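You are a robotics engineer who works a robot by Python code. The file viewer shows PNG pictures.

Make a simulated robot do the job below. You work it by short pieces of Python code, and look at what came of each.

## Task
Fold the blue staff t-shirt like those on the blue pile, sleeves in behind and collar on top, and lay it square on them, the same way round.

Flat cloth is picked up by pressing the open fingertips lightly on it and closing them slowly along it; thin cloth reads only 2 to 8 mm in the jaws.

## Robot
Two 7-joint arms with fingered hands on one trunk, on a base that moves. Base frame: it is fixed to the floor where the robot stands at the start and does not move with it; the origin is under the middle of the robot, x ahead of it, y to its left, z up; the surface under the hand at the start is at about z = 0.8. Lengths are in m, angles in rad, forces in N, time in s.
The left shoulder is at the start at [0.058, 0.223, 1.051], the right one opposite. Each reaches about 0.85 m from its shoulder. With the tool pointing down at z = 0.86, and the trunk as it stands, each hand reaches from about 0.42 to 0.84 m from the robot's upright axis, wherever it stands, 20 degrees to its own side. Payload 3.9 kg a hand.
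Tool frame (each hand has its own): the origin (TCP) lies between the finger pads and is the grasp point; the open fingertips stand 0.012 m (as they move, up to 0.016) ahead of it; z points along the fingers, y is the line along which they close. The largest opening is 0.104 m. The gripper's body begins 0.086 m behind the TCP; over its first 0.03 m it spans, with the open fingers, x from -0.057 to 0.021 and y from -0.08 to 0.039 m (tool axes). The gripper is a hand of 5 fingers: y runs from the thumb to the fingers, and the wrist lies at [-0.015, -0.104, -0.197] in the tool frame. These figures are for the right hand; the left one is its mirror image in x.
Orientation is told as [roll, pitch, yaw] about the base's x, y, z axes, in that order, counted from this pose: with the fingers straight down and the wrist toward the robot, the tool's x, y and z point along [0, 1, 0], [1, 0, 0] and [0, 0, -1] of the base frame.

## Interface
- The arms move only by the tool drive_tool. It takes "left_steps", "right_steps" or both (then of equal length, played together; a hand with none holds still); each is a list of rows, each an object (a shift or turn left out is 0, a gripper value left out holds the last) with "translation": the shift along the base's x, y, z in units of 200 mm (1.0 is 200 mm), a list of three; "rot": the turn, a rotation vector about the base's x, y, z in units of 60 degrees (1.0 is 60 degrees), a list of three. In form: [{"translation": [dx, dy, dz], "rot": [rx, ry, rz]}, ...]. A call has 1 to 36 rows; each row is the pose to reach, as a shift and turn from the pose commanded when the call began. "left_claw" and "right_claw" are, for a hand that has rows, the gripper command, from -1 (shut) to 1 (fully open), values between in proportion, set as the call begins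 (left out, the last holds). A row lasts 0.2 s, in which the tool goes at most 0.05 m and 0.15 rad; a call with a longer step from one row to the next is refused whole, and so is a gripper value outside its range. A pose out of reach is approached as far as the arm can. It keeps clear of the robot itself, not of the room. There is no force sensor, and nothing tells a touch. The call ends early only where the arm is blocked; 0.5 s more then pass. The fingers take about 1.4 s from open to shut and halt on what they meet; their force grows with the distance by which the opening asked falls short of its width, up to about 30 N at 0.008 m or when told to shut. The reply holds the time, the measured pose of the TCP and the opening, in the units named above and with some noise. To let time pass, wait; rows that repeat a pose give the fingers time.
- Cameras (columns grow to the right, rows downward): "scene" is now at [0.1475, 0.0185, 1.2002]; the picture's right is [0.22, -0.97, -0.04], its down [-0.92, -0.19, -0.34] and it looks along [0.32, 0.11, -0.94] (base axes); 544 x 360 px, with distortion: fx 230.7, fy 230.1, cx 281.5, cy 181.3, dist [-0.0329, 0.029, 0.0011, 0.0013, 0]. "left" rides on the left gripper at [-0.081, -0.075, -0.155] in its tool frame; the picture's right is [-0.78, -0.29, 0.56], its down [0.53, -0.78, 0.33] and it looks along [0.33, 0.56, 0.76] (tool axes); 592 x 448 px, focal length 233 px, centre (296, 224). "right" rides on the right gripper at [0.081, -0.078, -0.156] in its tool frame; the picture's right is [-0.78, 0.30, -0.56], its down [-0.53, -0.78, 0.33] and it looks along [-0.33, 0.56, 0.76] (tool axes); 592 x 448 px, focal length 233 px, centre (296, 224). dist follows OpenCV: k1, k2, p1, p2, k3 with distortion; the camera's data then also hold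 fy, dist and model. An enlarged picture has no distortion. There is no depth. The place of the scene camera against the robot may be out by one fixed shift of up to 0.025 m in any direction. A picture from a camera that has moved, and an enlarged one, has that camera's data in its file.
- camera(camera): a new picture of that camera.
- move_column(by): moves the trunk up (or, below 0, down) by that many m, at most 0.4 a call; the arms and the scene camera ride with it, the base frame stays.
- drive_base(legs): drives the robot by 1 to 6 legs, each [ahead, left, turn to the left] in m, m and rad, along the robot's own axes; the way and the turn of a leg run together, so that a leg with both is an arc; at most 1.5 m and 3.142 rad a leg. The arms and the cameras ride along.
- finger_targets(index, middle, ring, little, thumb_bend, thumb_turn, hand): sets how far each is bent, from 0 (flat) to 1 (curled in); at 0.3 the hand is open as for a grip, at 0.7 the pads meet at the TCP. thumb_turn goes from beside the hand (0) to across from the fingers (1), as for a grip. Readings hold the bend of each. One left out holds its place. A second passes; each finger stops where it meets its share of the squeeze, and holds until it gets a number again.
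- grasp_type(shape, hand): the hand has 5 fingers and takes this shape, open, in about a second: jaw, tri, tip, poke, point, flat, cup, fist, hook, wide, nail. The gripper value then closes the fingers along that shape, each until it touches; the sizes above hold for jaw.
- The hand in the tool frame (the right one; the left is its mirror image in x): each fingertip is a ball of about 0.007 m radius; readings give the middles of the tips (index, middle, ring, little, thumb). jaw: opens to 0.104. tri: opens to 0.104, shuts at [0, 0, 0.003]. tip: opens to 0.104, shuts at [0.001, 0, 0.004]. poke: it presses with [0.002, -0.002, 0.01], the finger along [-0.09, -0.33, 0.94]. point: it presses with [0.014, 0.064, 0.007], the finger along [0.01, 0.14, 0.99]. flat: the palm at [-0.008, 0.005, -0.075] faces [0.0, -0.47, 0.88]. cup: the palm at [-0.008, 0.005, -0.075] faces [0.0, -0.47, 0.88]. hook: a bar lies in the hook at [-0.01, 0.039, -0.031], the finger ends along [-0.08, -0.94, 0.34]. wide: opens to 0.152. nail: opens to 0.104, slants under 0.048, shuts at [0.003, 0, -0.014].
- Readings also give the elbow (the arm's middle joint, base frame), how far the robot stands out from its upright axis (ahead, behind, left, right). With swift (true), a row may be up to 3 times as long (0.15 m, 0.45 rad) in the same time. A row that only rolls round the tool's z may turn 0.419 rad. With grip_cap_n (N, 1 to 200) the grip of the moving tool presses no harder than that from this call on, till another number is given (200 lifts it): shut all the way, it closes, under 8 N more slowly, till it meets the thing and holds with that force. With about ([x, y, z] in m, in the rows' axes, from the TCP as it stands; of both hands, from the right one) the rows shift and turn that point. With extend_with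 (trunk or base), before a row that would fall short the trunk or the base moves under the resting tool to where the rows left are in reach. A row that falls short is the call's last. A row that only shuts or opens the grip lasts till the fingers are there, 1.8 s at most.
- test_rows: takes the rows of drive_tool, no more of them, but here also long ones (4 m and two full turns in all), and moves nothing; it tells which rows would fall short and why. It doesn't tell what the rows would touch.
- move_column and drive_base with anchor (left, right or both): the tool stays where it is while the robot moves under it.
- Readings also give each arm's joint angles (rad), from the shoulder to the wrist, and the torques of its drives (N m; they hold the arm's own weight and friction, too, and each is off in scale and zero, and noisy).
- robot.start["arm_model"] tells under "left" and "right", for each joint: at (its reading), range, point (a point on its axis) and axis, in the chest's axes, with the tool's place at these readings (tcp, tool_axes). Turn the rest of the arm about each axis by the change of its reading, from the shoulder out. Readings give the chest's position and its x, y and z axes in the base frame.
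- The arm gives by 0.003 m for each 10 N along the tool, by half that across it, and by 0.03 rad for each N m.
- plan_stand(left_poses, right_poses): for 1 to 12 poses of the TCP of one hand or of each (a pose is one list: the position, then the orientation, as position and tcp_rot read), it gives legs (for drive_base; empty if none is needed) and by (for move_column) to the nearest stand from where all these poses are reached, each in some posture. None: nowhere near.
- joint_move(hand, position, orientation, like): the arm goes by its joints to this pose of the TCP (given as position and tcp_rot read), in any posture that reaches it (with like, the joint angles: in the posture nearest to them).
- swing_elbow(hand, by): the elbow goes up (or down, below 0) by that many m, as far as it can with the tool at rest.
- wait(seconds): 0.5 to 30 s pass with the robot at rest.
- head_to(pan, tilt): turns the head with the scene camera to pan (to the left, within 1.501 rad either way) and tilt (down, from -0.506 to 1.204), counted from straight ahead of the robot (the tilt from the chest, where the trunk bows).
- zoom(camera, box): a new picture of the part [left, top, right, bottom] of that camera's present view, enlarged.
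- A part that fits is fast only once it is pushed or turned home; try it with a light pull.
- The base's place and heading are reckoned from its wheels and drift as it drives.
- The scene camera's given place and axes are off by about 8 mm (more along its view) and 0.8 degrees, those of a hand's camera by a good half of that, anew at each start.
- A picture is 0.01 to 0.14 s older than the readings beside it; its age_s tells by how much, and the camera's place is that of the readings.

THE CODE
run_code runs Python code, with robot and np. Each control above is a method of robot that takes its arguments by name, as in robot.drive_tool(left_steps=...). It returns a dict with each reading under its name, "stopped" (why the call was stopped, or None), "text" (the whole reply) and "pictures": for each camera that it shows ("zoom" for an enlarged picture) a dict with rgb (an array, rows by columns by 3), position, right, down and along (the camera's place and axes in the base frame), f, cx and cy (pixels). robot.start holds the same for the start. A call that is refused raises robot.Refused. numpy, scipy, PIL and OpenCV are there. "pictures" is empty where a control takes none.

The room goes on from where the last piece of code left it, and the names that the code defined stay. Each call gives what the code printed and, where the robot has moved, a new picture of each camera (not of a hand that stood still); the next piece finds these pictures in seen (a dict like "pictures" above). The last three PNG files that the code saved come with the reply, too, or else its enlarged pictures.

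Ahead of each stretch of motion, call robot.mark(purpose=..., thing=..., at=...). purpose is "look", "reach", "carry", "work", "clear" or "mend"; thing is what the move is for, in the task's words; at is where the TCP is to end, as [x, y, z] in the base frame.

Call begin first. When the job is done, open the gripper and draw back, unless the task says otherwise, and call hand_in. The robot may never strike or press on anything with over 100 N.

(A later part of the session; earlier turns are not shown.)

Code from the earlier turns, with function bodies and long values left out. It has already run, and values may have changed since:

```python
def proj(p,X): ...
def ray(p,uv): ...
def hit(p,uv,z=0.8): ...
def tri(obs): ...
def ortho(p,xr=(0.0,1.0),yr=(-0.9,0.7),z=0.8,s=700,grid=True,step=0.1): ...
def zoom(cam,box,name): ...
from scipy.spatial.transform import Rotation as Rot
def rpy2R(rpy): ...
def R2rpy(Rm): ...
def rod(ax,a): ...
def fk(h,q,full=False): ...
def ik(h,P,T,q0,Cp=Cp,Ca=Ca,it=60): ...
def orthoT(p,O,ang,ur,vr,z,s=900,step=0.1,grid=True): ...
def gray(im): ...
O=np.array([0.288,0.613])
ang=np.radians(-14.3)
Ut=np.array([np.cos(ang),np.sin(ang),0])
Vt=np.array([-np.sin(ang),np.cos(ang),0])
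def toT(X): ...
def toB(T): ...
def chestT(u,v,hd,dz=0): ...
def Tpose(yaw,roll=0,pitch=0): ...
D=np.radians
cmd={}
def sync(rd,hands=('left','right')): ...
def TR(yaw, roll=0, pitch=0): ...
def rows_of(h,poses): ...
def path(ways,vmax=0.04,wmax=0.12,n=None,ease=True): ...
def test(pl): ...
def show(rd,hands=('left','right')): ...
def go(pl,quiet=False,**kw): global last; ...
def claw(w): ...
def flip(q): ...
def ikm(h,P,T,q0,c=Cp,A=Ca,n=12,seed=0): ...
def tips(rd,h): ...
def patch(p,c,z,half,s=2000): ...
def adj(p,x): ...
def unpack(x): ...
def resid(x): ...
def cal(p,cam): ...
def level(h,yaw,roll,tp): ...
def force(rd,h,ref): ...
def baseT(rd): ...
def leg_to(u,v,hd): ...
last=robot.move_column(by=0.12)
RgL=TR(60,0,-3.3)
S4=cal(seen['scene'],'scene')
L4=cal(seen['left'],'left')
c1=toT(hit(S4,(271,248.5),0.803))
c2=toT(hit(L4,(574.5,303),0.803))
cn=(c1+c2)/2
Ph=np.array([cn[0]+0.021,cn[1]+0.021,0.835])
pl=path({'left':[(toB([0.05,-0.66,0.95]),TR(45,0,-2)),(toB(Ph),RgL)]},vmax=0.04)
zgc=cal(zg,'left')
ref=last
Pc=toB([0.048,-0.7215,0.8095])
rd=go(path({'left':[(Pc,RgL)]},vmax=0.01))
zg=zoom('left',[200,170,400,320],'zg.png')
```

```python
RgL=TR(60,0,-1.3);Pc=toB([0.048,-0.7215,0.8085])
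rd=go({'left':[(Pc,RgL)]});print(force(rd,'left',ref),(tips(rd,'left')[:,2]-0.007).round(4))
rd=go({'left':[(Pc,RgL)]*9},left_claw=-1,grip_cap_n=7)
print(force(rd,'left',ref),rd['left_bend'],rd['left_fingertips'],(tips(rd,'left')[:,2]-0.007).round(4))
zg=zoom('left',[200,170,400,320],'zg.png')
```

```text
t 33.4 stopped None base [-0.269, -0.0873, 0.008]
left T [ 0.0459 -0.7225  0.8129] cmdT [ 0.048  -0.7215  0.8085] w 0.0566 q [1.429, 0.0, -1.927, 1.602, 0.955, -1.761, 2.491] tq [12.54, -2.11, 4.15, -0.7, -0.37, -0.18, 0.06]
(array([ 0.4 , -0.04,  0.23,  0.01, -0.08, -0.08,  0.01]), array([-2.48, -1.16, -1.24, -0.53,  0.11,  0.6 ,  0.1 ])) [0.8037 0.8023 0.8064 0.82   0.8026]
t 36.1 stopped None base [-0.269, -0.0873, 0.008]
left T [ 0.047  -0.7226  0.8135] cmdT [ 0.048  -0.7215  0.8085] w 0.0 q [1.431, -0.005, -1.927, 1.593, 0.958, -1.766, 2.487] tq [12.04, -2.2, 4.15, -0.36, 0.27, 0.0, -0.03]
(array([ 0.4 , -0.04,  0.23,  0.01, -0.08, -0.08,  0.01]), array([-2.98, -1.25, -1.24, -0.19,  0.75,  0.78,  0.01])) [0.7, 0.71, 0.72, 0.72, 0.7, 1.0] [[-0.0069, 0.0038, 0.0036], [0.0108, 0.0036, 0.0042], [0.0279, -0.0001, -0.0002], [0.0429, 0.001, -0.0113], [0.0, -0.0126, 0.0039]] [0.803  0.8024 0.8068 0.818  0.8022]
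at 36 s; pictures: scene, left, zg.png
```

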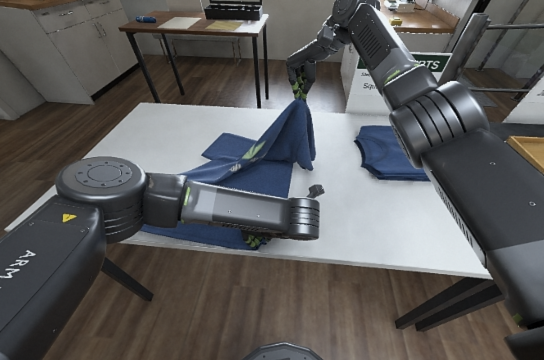

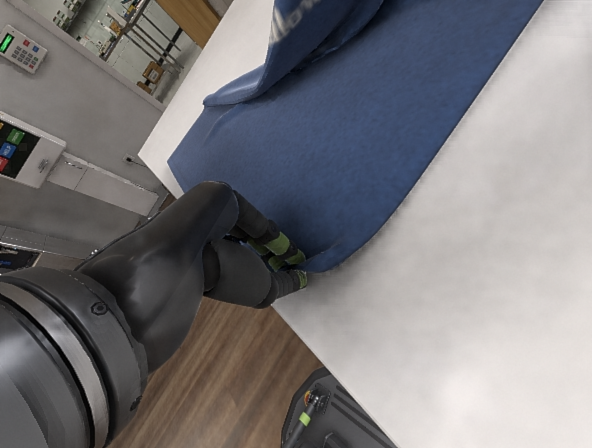

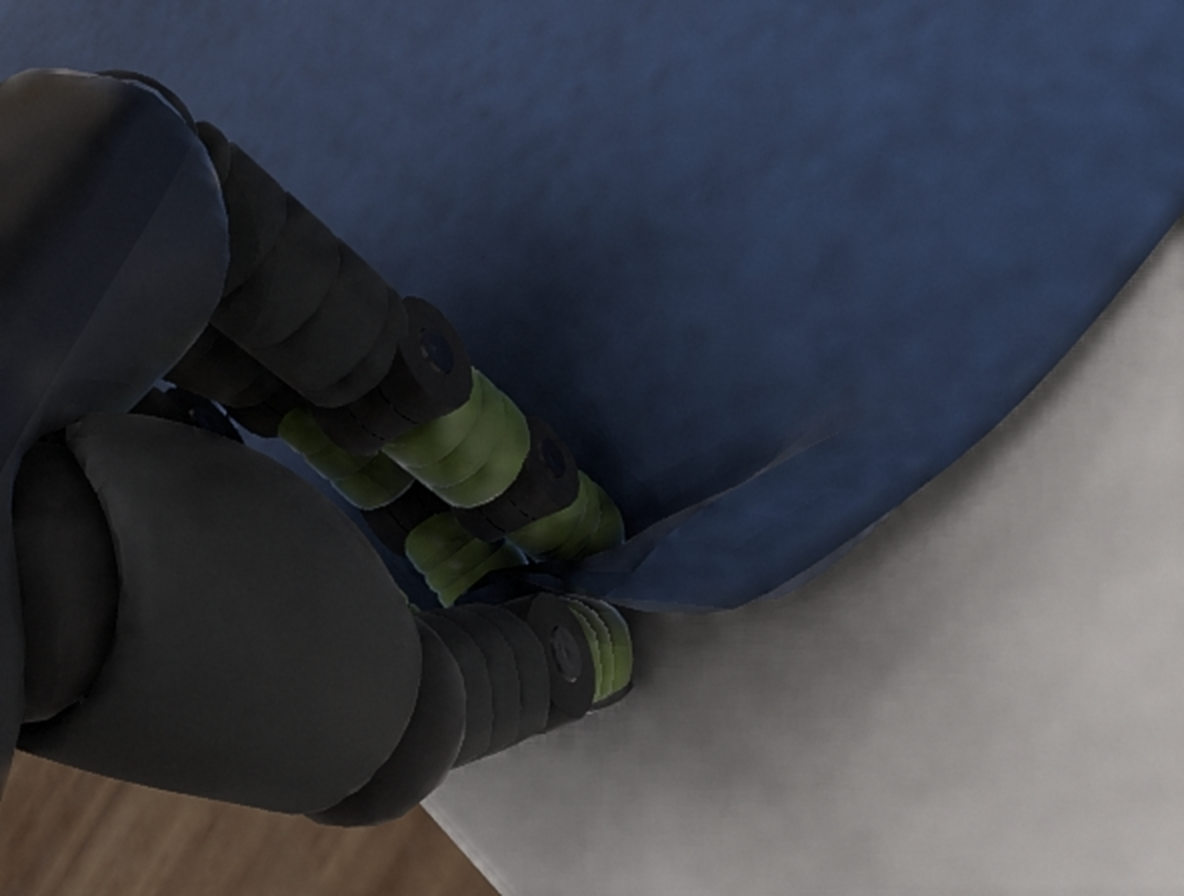

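```python
def RB(p):
    x,y,h=last['robot x, y, heading'];return np.array([x,y,0])+Rot.from_euler('z',h).apply(p)
def RR(yaw,roll=0,pitch=0):
    return Rot.from_euler('z',last['robot x, y, heading'][2]+D(yaw)).as_matrix()@rpy2R([D(roll),D(pitch),0])
def toR(P):
    x,y,h=last['robot x, y, heading'];return Rot.from_euler('z',-h).apply(np.array(P)-[x,y,0])
print(toR(cmd['left'][0]),toR(cmd['right'][0]))
ways={'left':[(RB([0.42,0.0,0.87]),RR(42,0,-2)),(RB([0.41,0.14,1.10]),RR(20,0,-20)),(RB([0.41,0.29,1.32]),RR(0,0,-45))],
      'right':[(RB([0.685,-0.155,1.09]),RR(48,0,-2)),(RB([0.60,-0.25,1.19]),RR(25,0,-20)),(RB([0.41,-0.29,1.235]),RR(0,0,-40))]}
pl=path(ways,vmax=0.033)
print(len(pl['left']),np.round([np.linalg.norm(a[0]-b[0]) for a,b in zip(pl['left'],pl['right'])],3))
t=test(pl);print(t)
if 'short' not in t:
    go({'left':[(Pc,RgL)]},left_claw=-1,grip_cap_n=200)
    robot.mark(purpose="carry", thing="blue staff t-shirt, lift it to turn it over", at=ways['left'][-1][0].tolist())
    go(pl);print(last['left_fingertips'],last['right_fingertips'])
```

```text
[ 0.42520375 -0.01410285  0.8085    ] [ 0.69169864 -0.15293842  1.0682    ]
20 [0.392 0.382 0.374 0.371 0.373 0.379 0.389 0.402 0.417 0.432 0.444 0.456
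 0.47  0.484 0.501 0.519 0.538 0.559 0.577 0.586]
every row is in reach
left fingertips at the last pose, as now bent (base frame): [[0.141, 0.198, 1.322], [0.141, 0.216, 1.322], [0.136, 0.233, 1.323], [0.128, 0.248, 1.332], [0.13, 0.205, 1.31]]
right fingertips at the last pose, as now bent (base frame): [[0.147, -0.368, 1.236], [0.147, -0.387, 1.234], [0.143, -0.401, 1.236], [0.135, -0.417, 1.248], [0.134, -0.375, 1.226]]
t 36.7 stopped None base [-0.269, -0.0873, 0.008]
left T [ 0.0464 -0.7226  0.8132] cmdT [ 0.048  -0.7215  0.8085] w 0.0 q [1.429, -0.005, -1.927, 1.593, 0.958, -1.766, 2.487] tq [12.27, -2.45, 4.06, -0.44, -0.13, -0.1, 0.06]
t 41.7 stopped None base [-0.269, -0.0873, 0.008]
left T [-0.046  -0.4331  1.3219] cmdT [-0.0442 -0.4313  1.32  ] w 0.0 q [2.51, 1.377, -1.602, 2.342, 1.089, -1.262, 1.045] tq [5.79, -9.36, 4.16, -4.71, -1.24, 0.43, 0.0]
right T [ 0.1027 -0.9926  1.2368] cmdT [ 0.1036 -0.9922  1.235 ] w 0.0 q [0.979, 0.986, -0.044, 2.47, 0.86, -1.707, 0.737] tq [8.16, 5.68, 4.57, -0.57, -0.81, 0.75, -0.06]
[[-0.0069, 0.0038, 0.0036], [0.01, 0.0033, 0.005], [0.0282, -0.0003, 0.0003], [0.0429, 0.001, -0.0113], [-0.0007, -0.0115, 0.0039]] [[0.006, 0.0029, 0.0034], [-0.0137, 0.0032, 0.0058], [-0.0278, -0.0002, 0.0008], [-0.0433, 0.0016, -0.0129], [-0.0027, -0.0125, 0.0029]]
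at 42 s; pictures: scene, right, left
```

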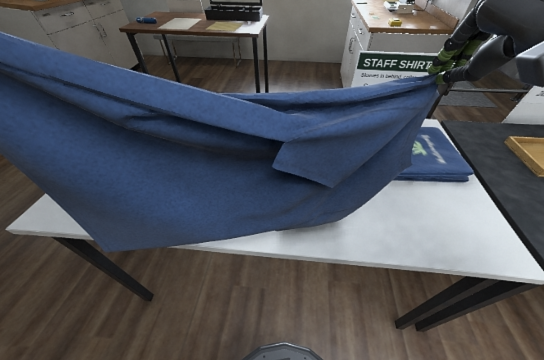

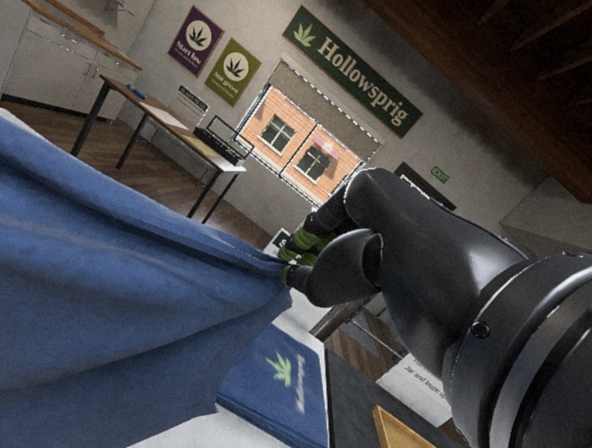

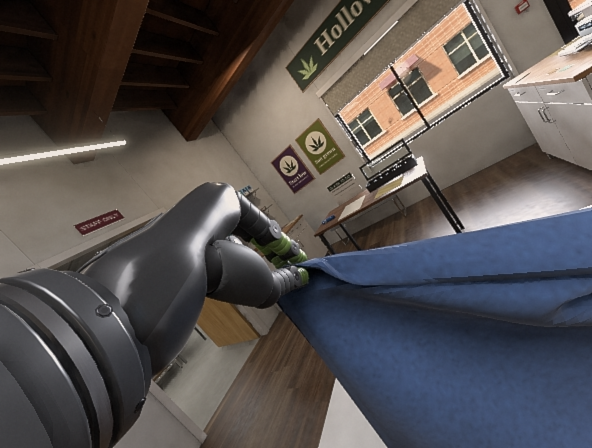

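```python
robot.mark(purpose="carry", thing="blue staff t-shirt, hang it in front of the table edge", at=toB([-0.06,-0.26,1.32]).tolist())
ref=last
pl=path({'left':[(RB([0.41,0.305,1.32]),RR(0,0,-45))],'right':[(RB([0.41,-0.303,1.235]),RR(0,0,-40))]},vmax=0.008)
go(pl)
lg=leg_to(-0.48,-0.56,0);print(lg)
last=robot.drive_base(legs=[lg]);sync(last);show(last);print(baseT(last))
```

```text
t 43.5 stopped None base [-0.269, -0.0873, 0.008]
left T [-0.0503 -0.4184  1.3217] cmdT [-0.048  -0.4168  1.32  ] w 0.0 q [2.501, 1.422, -1.595, 2.327, 1.105, -1.236, 0.988] tq [6.46, -9.09, 4.89, -5.14, -1.06, 0.52, -0.11]
right T [ 0.1055 -1.0047  1.2372] cmdT [ 0.1069 -1.0047  1.235 ] w 0.0 q [0.92, 1.009, 0.026, 2.452, 0.887, -1.672, 0.703] tq [7.89, 7.29, 4.54, -0.89, -0.83, 0.75, -0.11]
[-0.0796111795494849, 0.2693453882127366, -0.25758208303518915]
t 46.4 stopped None base [-0.317, 0.1808, -0.257]
left T [-0.067  -0.2648  1.3217] cmdT [-0.067  -0.2648  1.3217] w 0.0 q [2.503, 1.422, -1.595, 2.327, 1.105, -1.236, 0.99] tq [5.98, -9.17, 4.76, -4.51, -1.19, 0.5, -0.01]
right T [-0.0703 -0.8715  1.2375] cmdT [-0.0703 -0.8715  1.2375] w 0.0 q [0.922, 1.009, 0.026, 2.454, 0.887, -1.672, 0.703] tq [7.84, 6.68, 4.58, -0.71, -0.85, 0.69, -0.07]
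(np.float64(-0.4795015442023865), np.float64(-0.5682430018113085), np.float64(-0.42501533486215626))
at 47 s; pictures: scene, right, left
```

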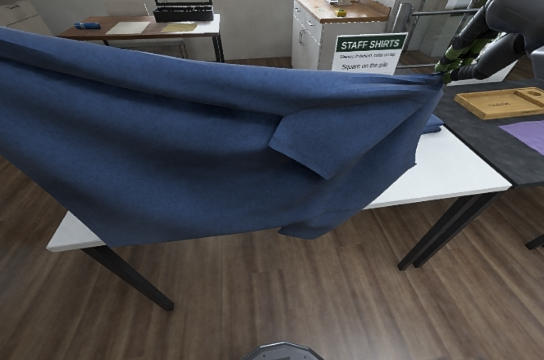

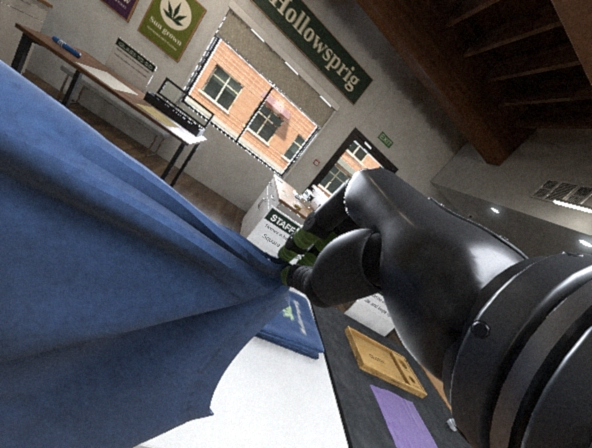

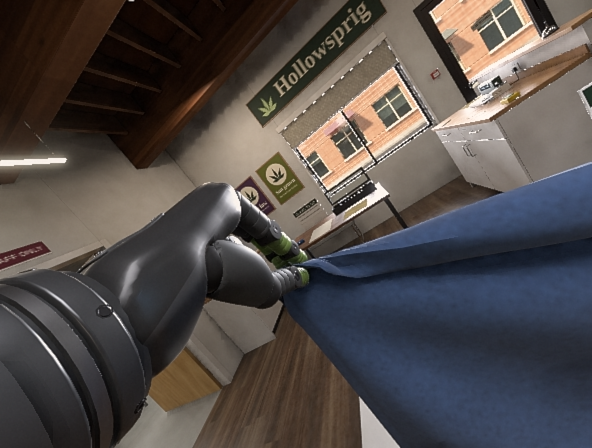

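```python
def vert(p,u,vr,zr,s=900,step=0.1):
    q=dict(p);M=np.array([[0,0,1],Vt,-Ut])
    q['position']=M@(p['position']-np.array([O[0],O[1],0]))
    for k in('right','down','along'):q[k]=M@p[k]
    return ortho(q,zr,vr,-u,s,True,step)
S5=cal(seen['scene'],'scene')
vert(S5,-0.068,(-1.05,-0.1),(0.6,1.4),1000).save('o1.png')
orthoT(S5,O,ang,(-0.1,0.8),(-1.5,0.1),0.80,600,0.1).save('o2.png')
zg=zoom('scene',[320,25,420,91],'zg.png')
```

```text
at 49 s; pictures: o1.png, o2.png, zg.png
```

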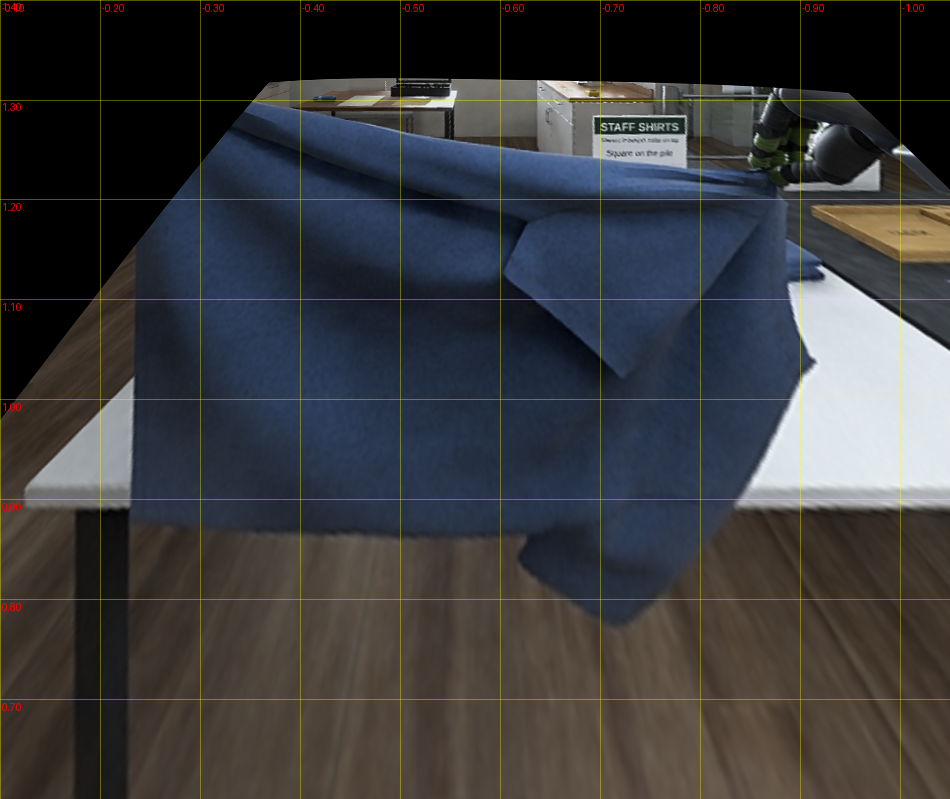

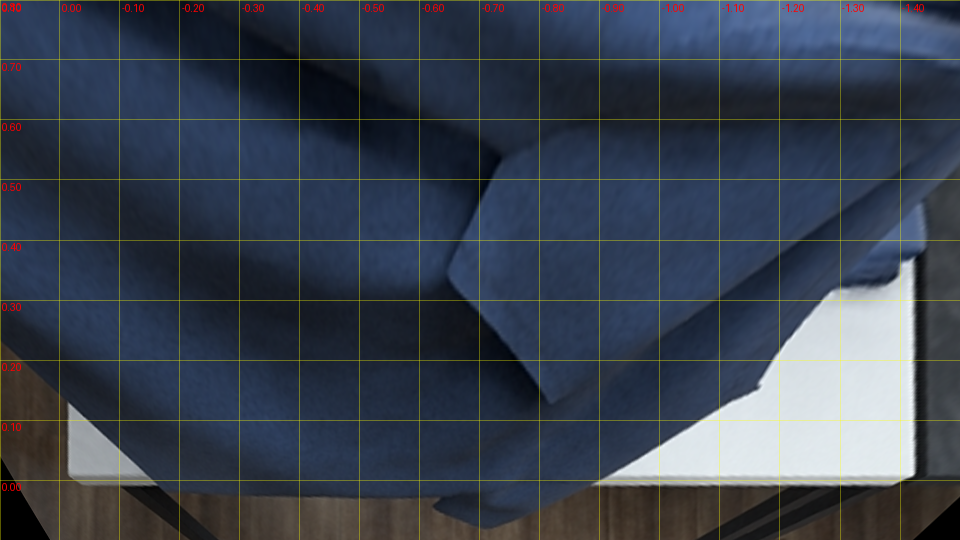

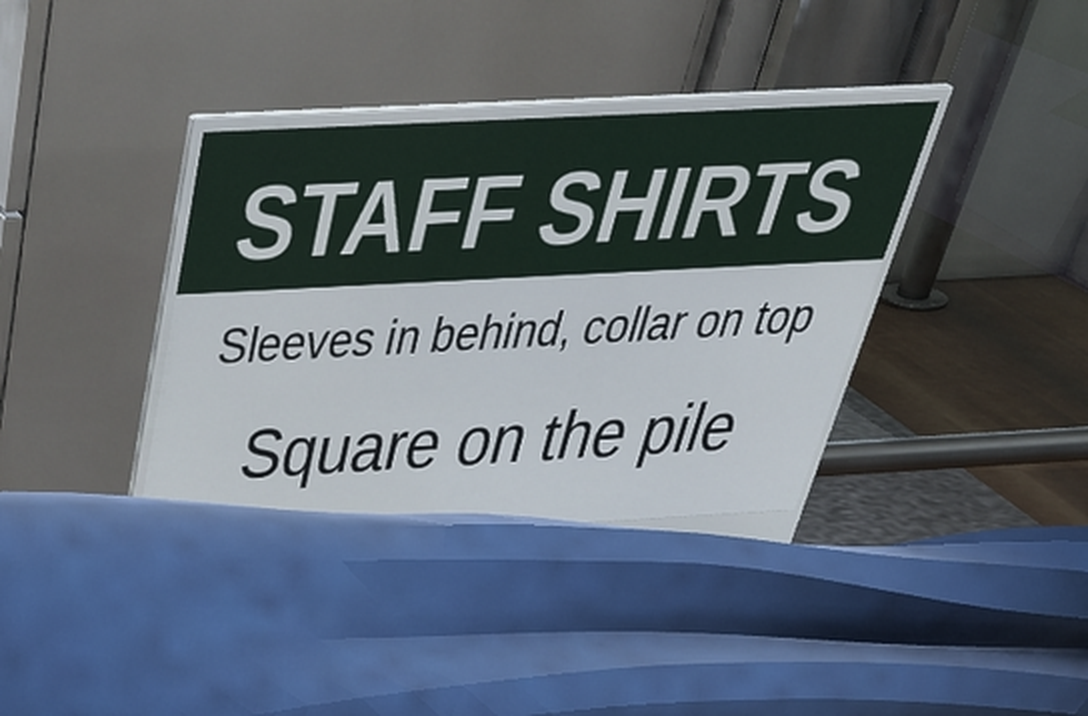

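```python
robot.mark(purpose="work", thing="blue staff t-shirt, lay it face down", at=toB([0.55,-0.87,0.82]).tolist())
pl=path({'left':[(RB([0.41,0.305,1.175]),RR(0,0,-25))],'right':[(RB([0.41,-0.303,1.085]),RR(0,0,-20))]},vmax=0.03)
t=test(pl);print(t)
if 'short' not in t:
    go(pl)
    lg=leg_to(-0.17,-0.56,0);print(lg)
    last=robot.drive_base(legs=[lg]);sync(last);show(last);print(baseT(last),last['stands out'])
```

```text
every row is in reach
left fingertips at the last pose, as now bent (base frame): [[0.16, 0.364, 1.173], [0.165, 0.38, 1.172], [0.164, 0.399, 1.175], [0.164, 0.414, 1.187], [0.149, 0.372, 1.167]]
right fingertips at the last pose, as now bent (base frame): [[0.008, -0.212, 1.082], [0.004, -0.232, 1.08], [-0.004, -0.243, 1.084], [-0.011, -0.258, 1.098], [-0.008, -0.218, 1.078]]
t 50.5 stopped None base [-0.317, 0.1807, -0.257]
left T [-0.0672 -0.2672  1.1751] cmdT [-0.0673 -0.2663  1.175 ] w 0.0 q [2.272, 1.482, -1.681, 2.407, 1.138, -1.257, 1.0] tq [6.15, -6.69, 5.39, -3.38, -1.11, 0.5, 0.01]
right T [-0.0717 -0.8744  1.0847] cmdT [-0.0718 -0.8743  1.085 ] w 0.0 q [0.48, 0.99, 0.068, 2.456, 0.852, -1.63, 0.674] tq [7.98, 9.56, 5.39, 1.12, -0.62, 0.66, -0.12]
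[0.30944449285144177, 0.009487701908919679, 0.007417916964810867]
t 53.4 stopped None base [-0.0189, 0.1126, -0.245]
left T [ 0.2335 -0.2526  1.1744] cmdT [ 0.2335 -0.2526  1.1744] w 0.0 q [2.271, 1.484, -1.681, 2.407, 1.138, -1.255, 1.0] tq [6.33, -7.98, 5.24, -4.03, -0.98, 0.44, -0.04]
right T [ 0.2375 -0.8603  1.0847] cmdT [ 0.2375 -0.8603  1.0847] w 0.0 q [0.48, 0.991, 0.068, 2.456, 0.853, -1.63, 0.674] tq [7.78, 8.94, 5.34, 1.41, -0.66, 0.51, -0.06]
(np.float64(-0.17379262200230766), np.float64(-0.5606994690006072), np.float64(0.2625340192948322)) [0.44, 0.37, 0.62, 0.58]
at 54 s; pictures: scene, right, left
```

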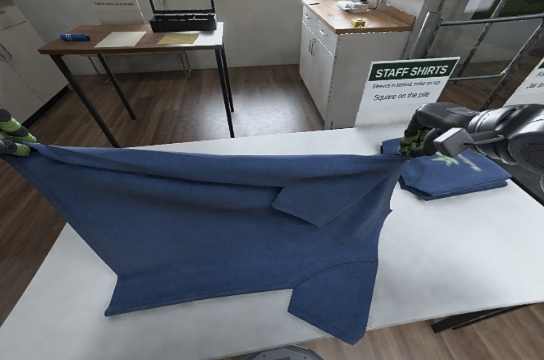

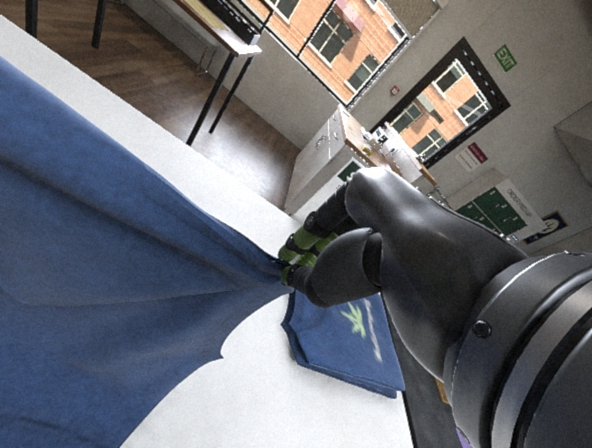

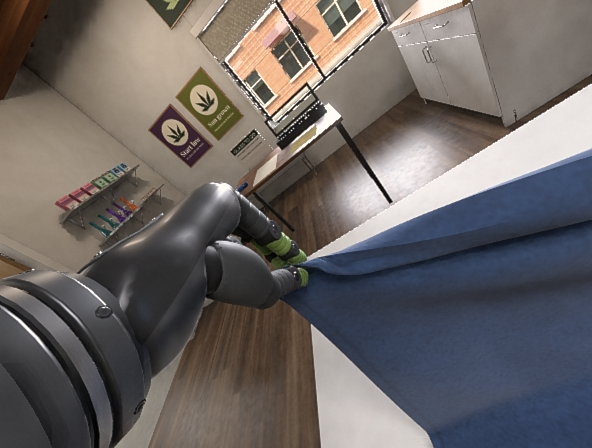

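```python
ways={'left':[(toB([0.40,-0.254,1.02]),TR(0,0,-15)),(toB([0.555,-0.256,0.895]),TR(0,0,-8))],
      'right':[(toB([0.40,-0.860,0.935]),TR(0,0,-12)),(toB([0.55,-0.860,0.828]),TR(0,0,-6))]}
pl=path(ways,vmax=0.028)
t=test(pl);print(t)
if 'short' not in t:
    go(pl)
def top(name='o1.png',ur=(-0.05,0.75),vr=(-1.15,-0.05),z=0.803,s=1000):
    p=cal(robot.camera(camera='scene')['pictures']['scene'],'scene');orthoT(p,O,ang,ur,vr,z,s,0.05).save(name);return p
S6=top()
```

```text
every row is in reach
left fingertips at the last pose, as now bent (base frame): [[0.764, 0.221, 0.892], [0.769, 0.237, 0.891], [0.769, 0.255, 0.896], [0.772, 0.27, 0.908], [0.752, 0.23, 0.89]]
right fingertips at the last pose, as now bent (base frame): [[0.611, -0.351, 0.824], [0.608, -0.37, 0.822], [0.601, -0.382, 0.827], [0.598, -0.398, 0.841], [0.595, -0.357, 0.824]]
t 59.7 stopped None base [-0.0189, 0.1125, -0.245]
left T [ 0.5545 -0.2556  0.8948] cmdT [ 0.555 -0.256  0.895] w 0.0 q [1.566, 0.543, -1.909, 0.843, 1.417, -0.539, 0.515] tq [19.35, 0.24, 4.87, -2.71, -0.19, 0.74, -0.03]
right T [ 0.5514 -0.86    0.8277] cmdT [ 0.55  -0.86   0.828] w 0.0 q [1.038, 0.33, -0.503, 0.688, 0.552, -0.84, 0.058] tq [17.95, 3.78, 3.19, 6.66, -0.03, 0.67, -0.01]
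at 60 s; pictures: scene, right, left, o1.png
```

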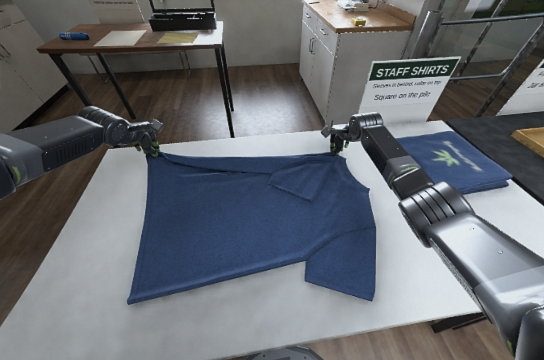

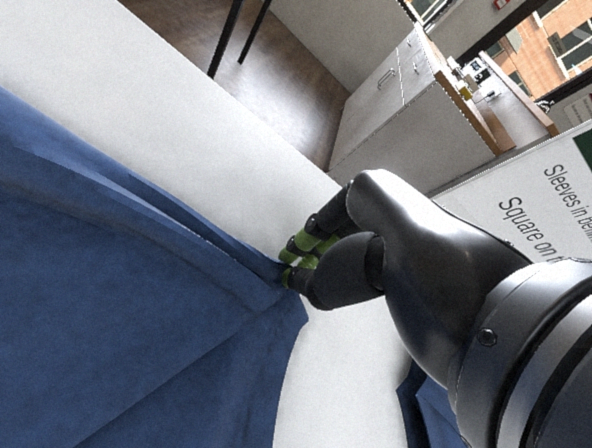

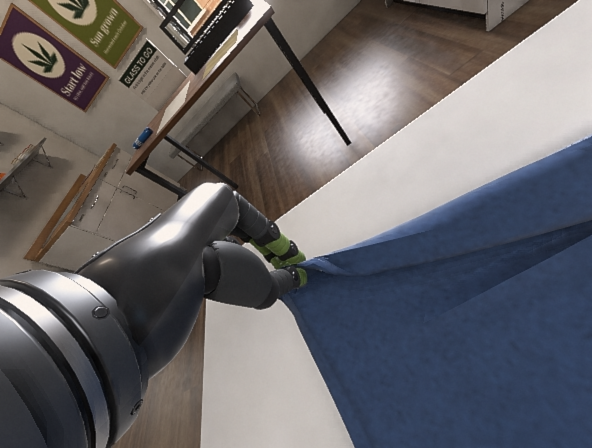

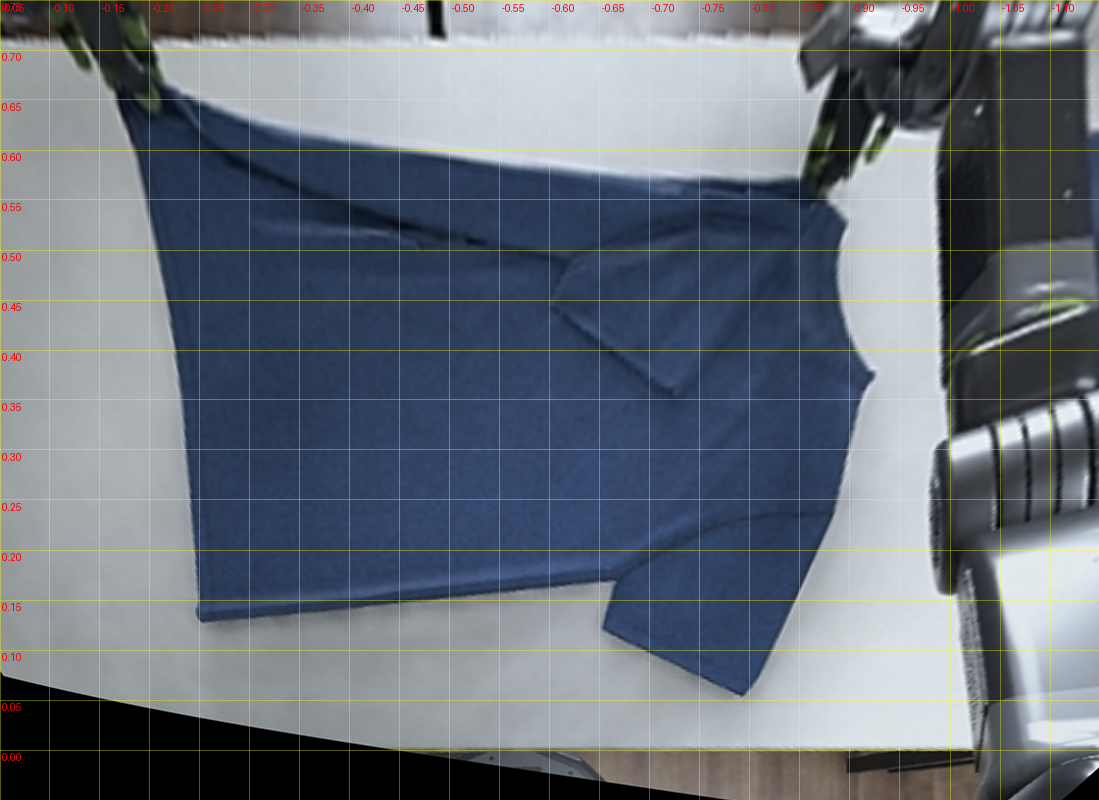

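```python
robot.mark(purpose="work", thing="blue staff t-shirt, fold the far side in", at=toB([0.425,-0.262,0.828]).tolist())
ways={'left':[(toB([0.50,-0.257,0.885]),TR(2,0,-16)),(toB([0.45,-0.26,0.856]),TR(4,0,-26)),(toB([0.42,-0.262,0.828]),TR(5,0,-30))],
      'right':[(toB([0.552,-0.860,0.825]),TR(1,0,-5)),(toB([0.553,-0.860,0.822]),TR(2,0,-4)),(toB([0.555,-0.860,0.819]),TR(3,0,-3))]}
pl=path(ways,vmax=0.022)
t=test(pl);print(t)
if 'short' not in t:
    go(pl)
S6=top()
zg=zoom('scene',[130,120,370,280],'zg.png')
```

```text
every row is in reach
left fingertips at the last pose, as now bent (base frame): [[0.633, 0.248, 0.827], [0.637, 0.265, 0.826], [0.634, 0.283, 0.829], [0.631, 0.299, 0.839], [0.622, 0.256, 0.82]]
right fingertips at the last pose, as now bent (base frame): [[0.616, -0.352, 0.815], [0.613, -0.372, 0.813], [0.607, -0.384, 0.818], [0.605, -0.4, 0.832], [0.6, -0.359, 0.815]]
t 62.6 stopped None base [-0.0189, 0.1125, -0.245]
left T [ 0.4188 -0.2618  0.8285] cmdT [ 0.42  -0.262  0.828] w 0.0 q [1.18, 0.946, -1.73, 1.677, -0.202, -0.827, 1.848] tq [12.82, 2.84, 5.93, 0.38, -0.69, -0.56, -0.05]
right T [ 0.5556 -0.8599  0.8188] cmdT [ 0.555 -0.86   0.819] w 0.0 q [1.143, 0.269, -0.492, 0.442, 0.641, -0.796, -0.131] tq [18.38, 2.51, 2.27, 5.58, 0.1, 0.65, -0.13]
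at 63 s; pictures: scene, right, left, o1.png, zg.png
```

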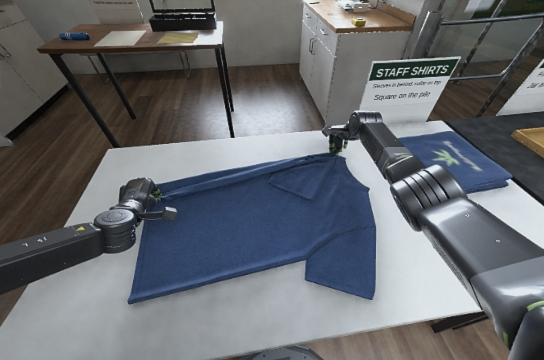

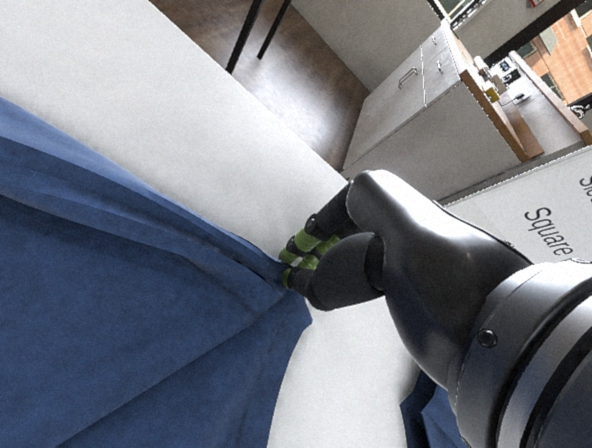

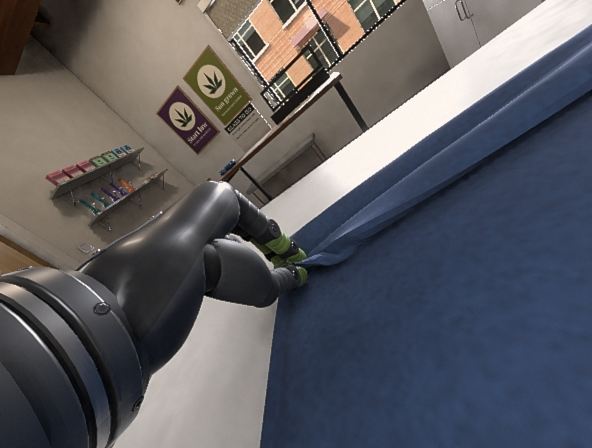

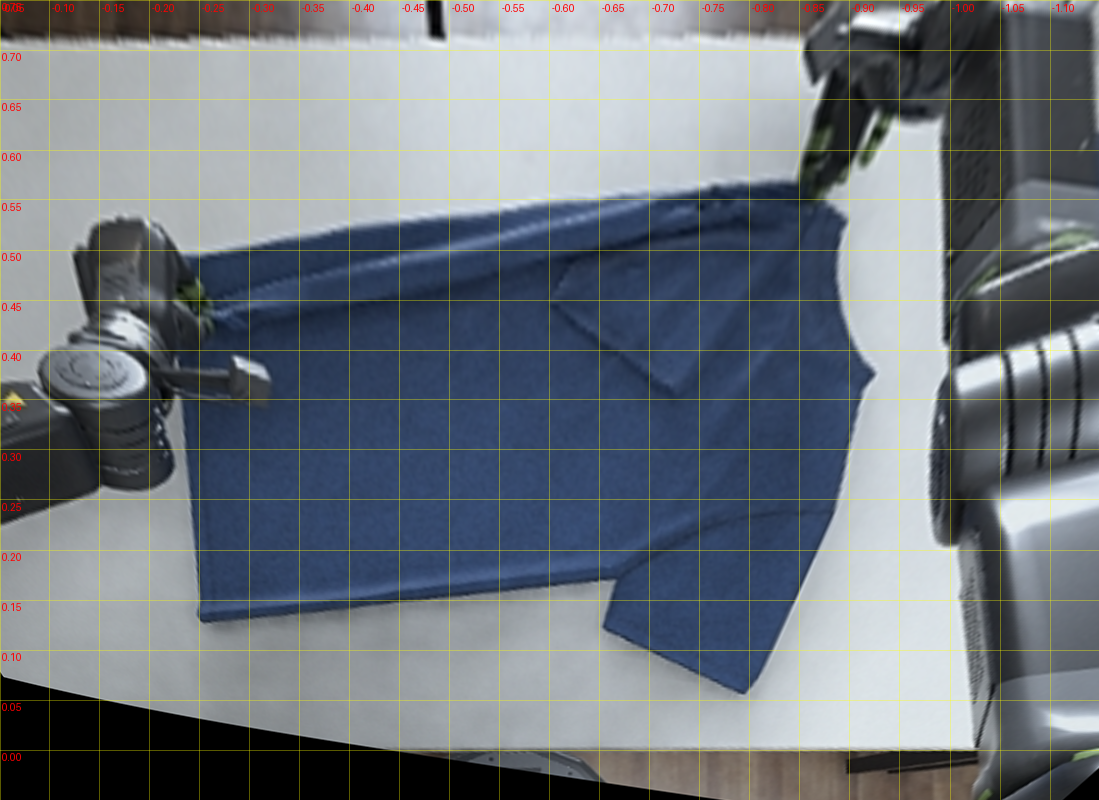

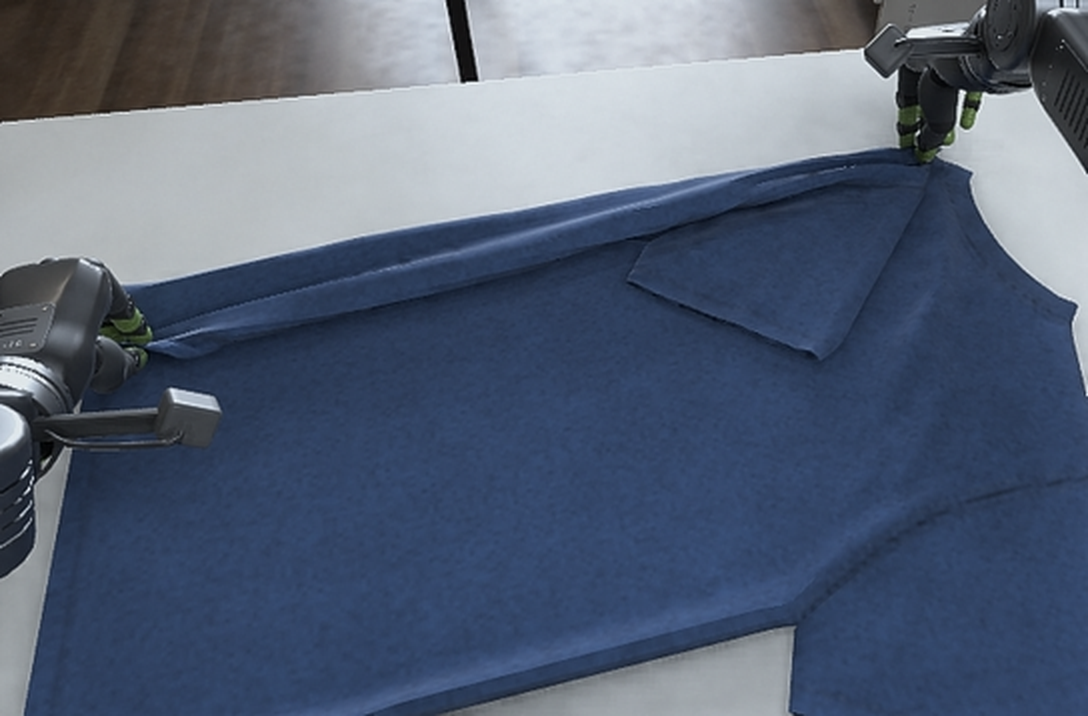

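```python
robot.mark(purpose="clear", thing="blue staff t-shirt, far side fold", at=toB([0.40,-0.262,0.90]).tolist())
hold={h:[cmd[h]]*3 for h in('left','right')}
go(hold,left_claw=claw(0.04),right_claw=claw(0.04))
ways={'left':[(toB([0.412,-0.262,0.845]),TR(4,0,-27)),(toB([0.37,-0.265,0.91]),TR(0,0,-15))],
      'right':[(toB([0.572,-0.860,0.826]),TR(3,0,-10)),(toB([0.555,-0.87,0.91]),TR(3,0,-10))]}
pl=path(ways,vmax=0.025)
t=test(pl);print(t)
if 'short' not in t:
    go(pl)
S6=top()
zg=zoom('scene',[130,120,370,280],'zg.png')
```

```text
t 64.9 stopped None base [-0.0189, 0.1125, -0.245]
left T [ 0.4188 -0.262   0.8286] cmdT [ 0.42  -0.262  0.828] w 0.0406 q [1.18, 0.948, -1.73, 1.679, -0.201, -0.827, 1.847] tq [12.85, 2.7, 6.16, 0.29, -0.68, -0.34, -0.03]
right T [ 0.5543 -0.8601  0.8188] cmdT [ 0.555 -0.86   0.819] w 0.0403 q [1.127, 0.279, -0.494, 0.478, 0.632, -0.808, -0.112] tq [19.1, 2.49, 2.47, 6.13, 0.3, 0.67, -0.09]
every row is in reach
left fingertips at the last pose, as now bent (base frame): [[0.605, 0.253, 0.914], [0.609, 0.269, 0.914], [0.613, 0.286, 0.918], [0.615, 0.301, 0.93], [0.554, 0.272, 0.9]]
right fingertips at the last pose, as now bent (base frame): [[0.638, -0.366, 0.911], [0.635, -0.383, 0.911], [0.631, -0.399, 0.915], [0.629, -0.413, 0.927], [0.583, -0.362, 0.902]]
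t 66.6 stopped None base [-0.0189, 0.1125, -0.245]
left T [ 0.3688 -0.265   0.9104] cmdT [ 0.37  -0.265  0.91 ] w 0.0406 q [1.546, 1.112, -1.834, 1.929, 0.508, -0.822, 1.333] tq [11.62, -0.48, 6.75, -0.56, -0.65, 0.19, 0.02]
right T [ 0.5538 -0.8698  0.91  ] cmdT [ 0.555 -0.87   0.91 ] w 0.0403 q [1.063, 0.407, -0.457, 0.887, 0.6, -0.977, 0.023] tq [18.57, 3.16, 3.83, 6.38, 0.21, 0.74, -0.08]
at 67 s; pictures: scene, right, left, o1.png, zg.png
```

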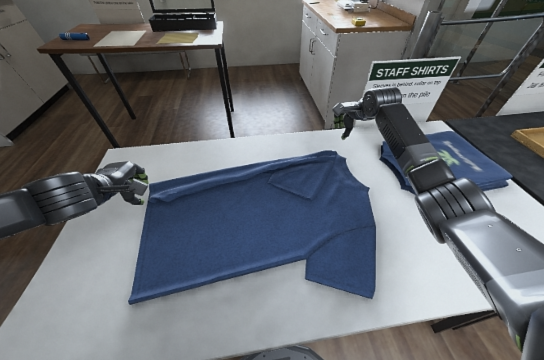

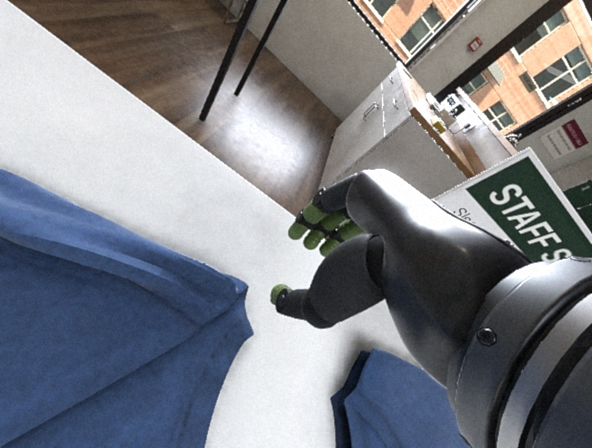

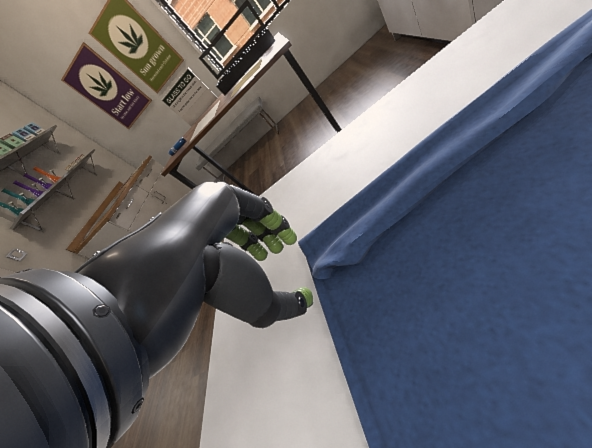

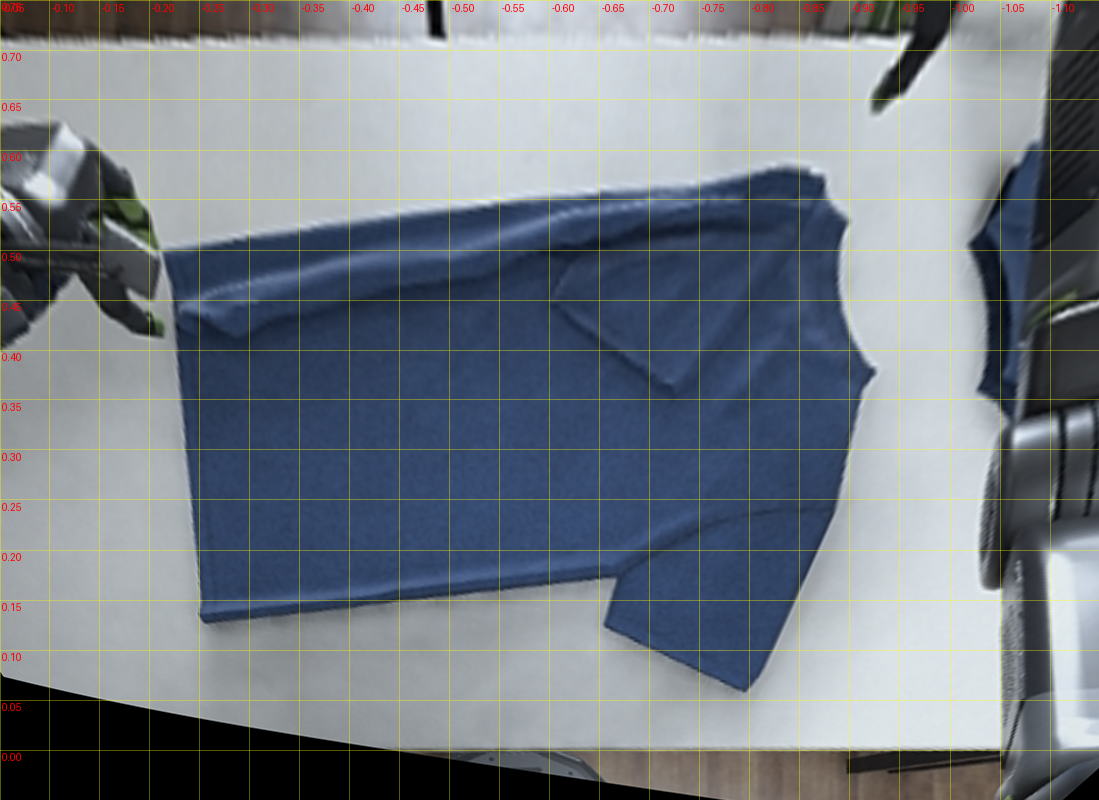

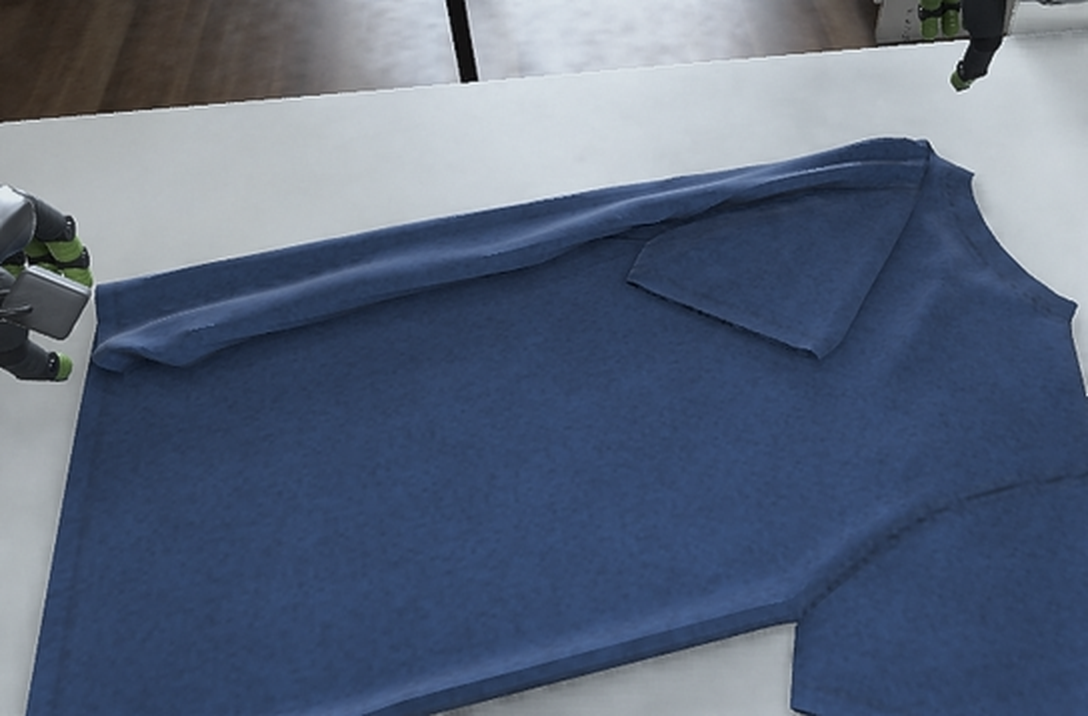

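```python
zl=zoom('left',[290,0,592,300],'zl.png')
zr=zoom('right',[0,150,300,448],'zr.png')
zg=zoom('scene',[230,135,360,221],'zg.png')
Lc=cal(seen['left'],'left');Rc=cal(seen['right'],'right')
```

```text
at 67 s; pictures: zl.png, zr.png, zg.png
```

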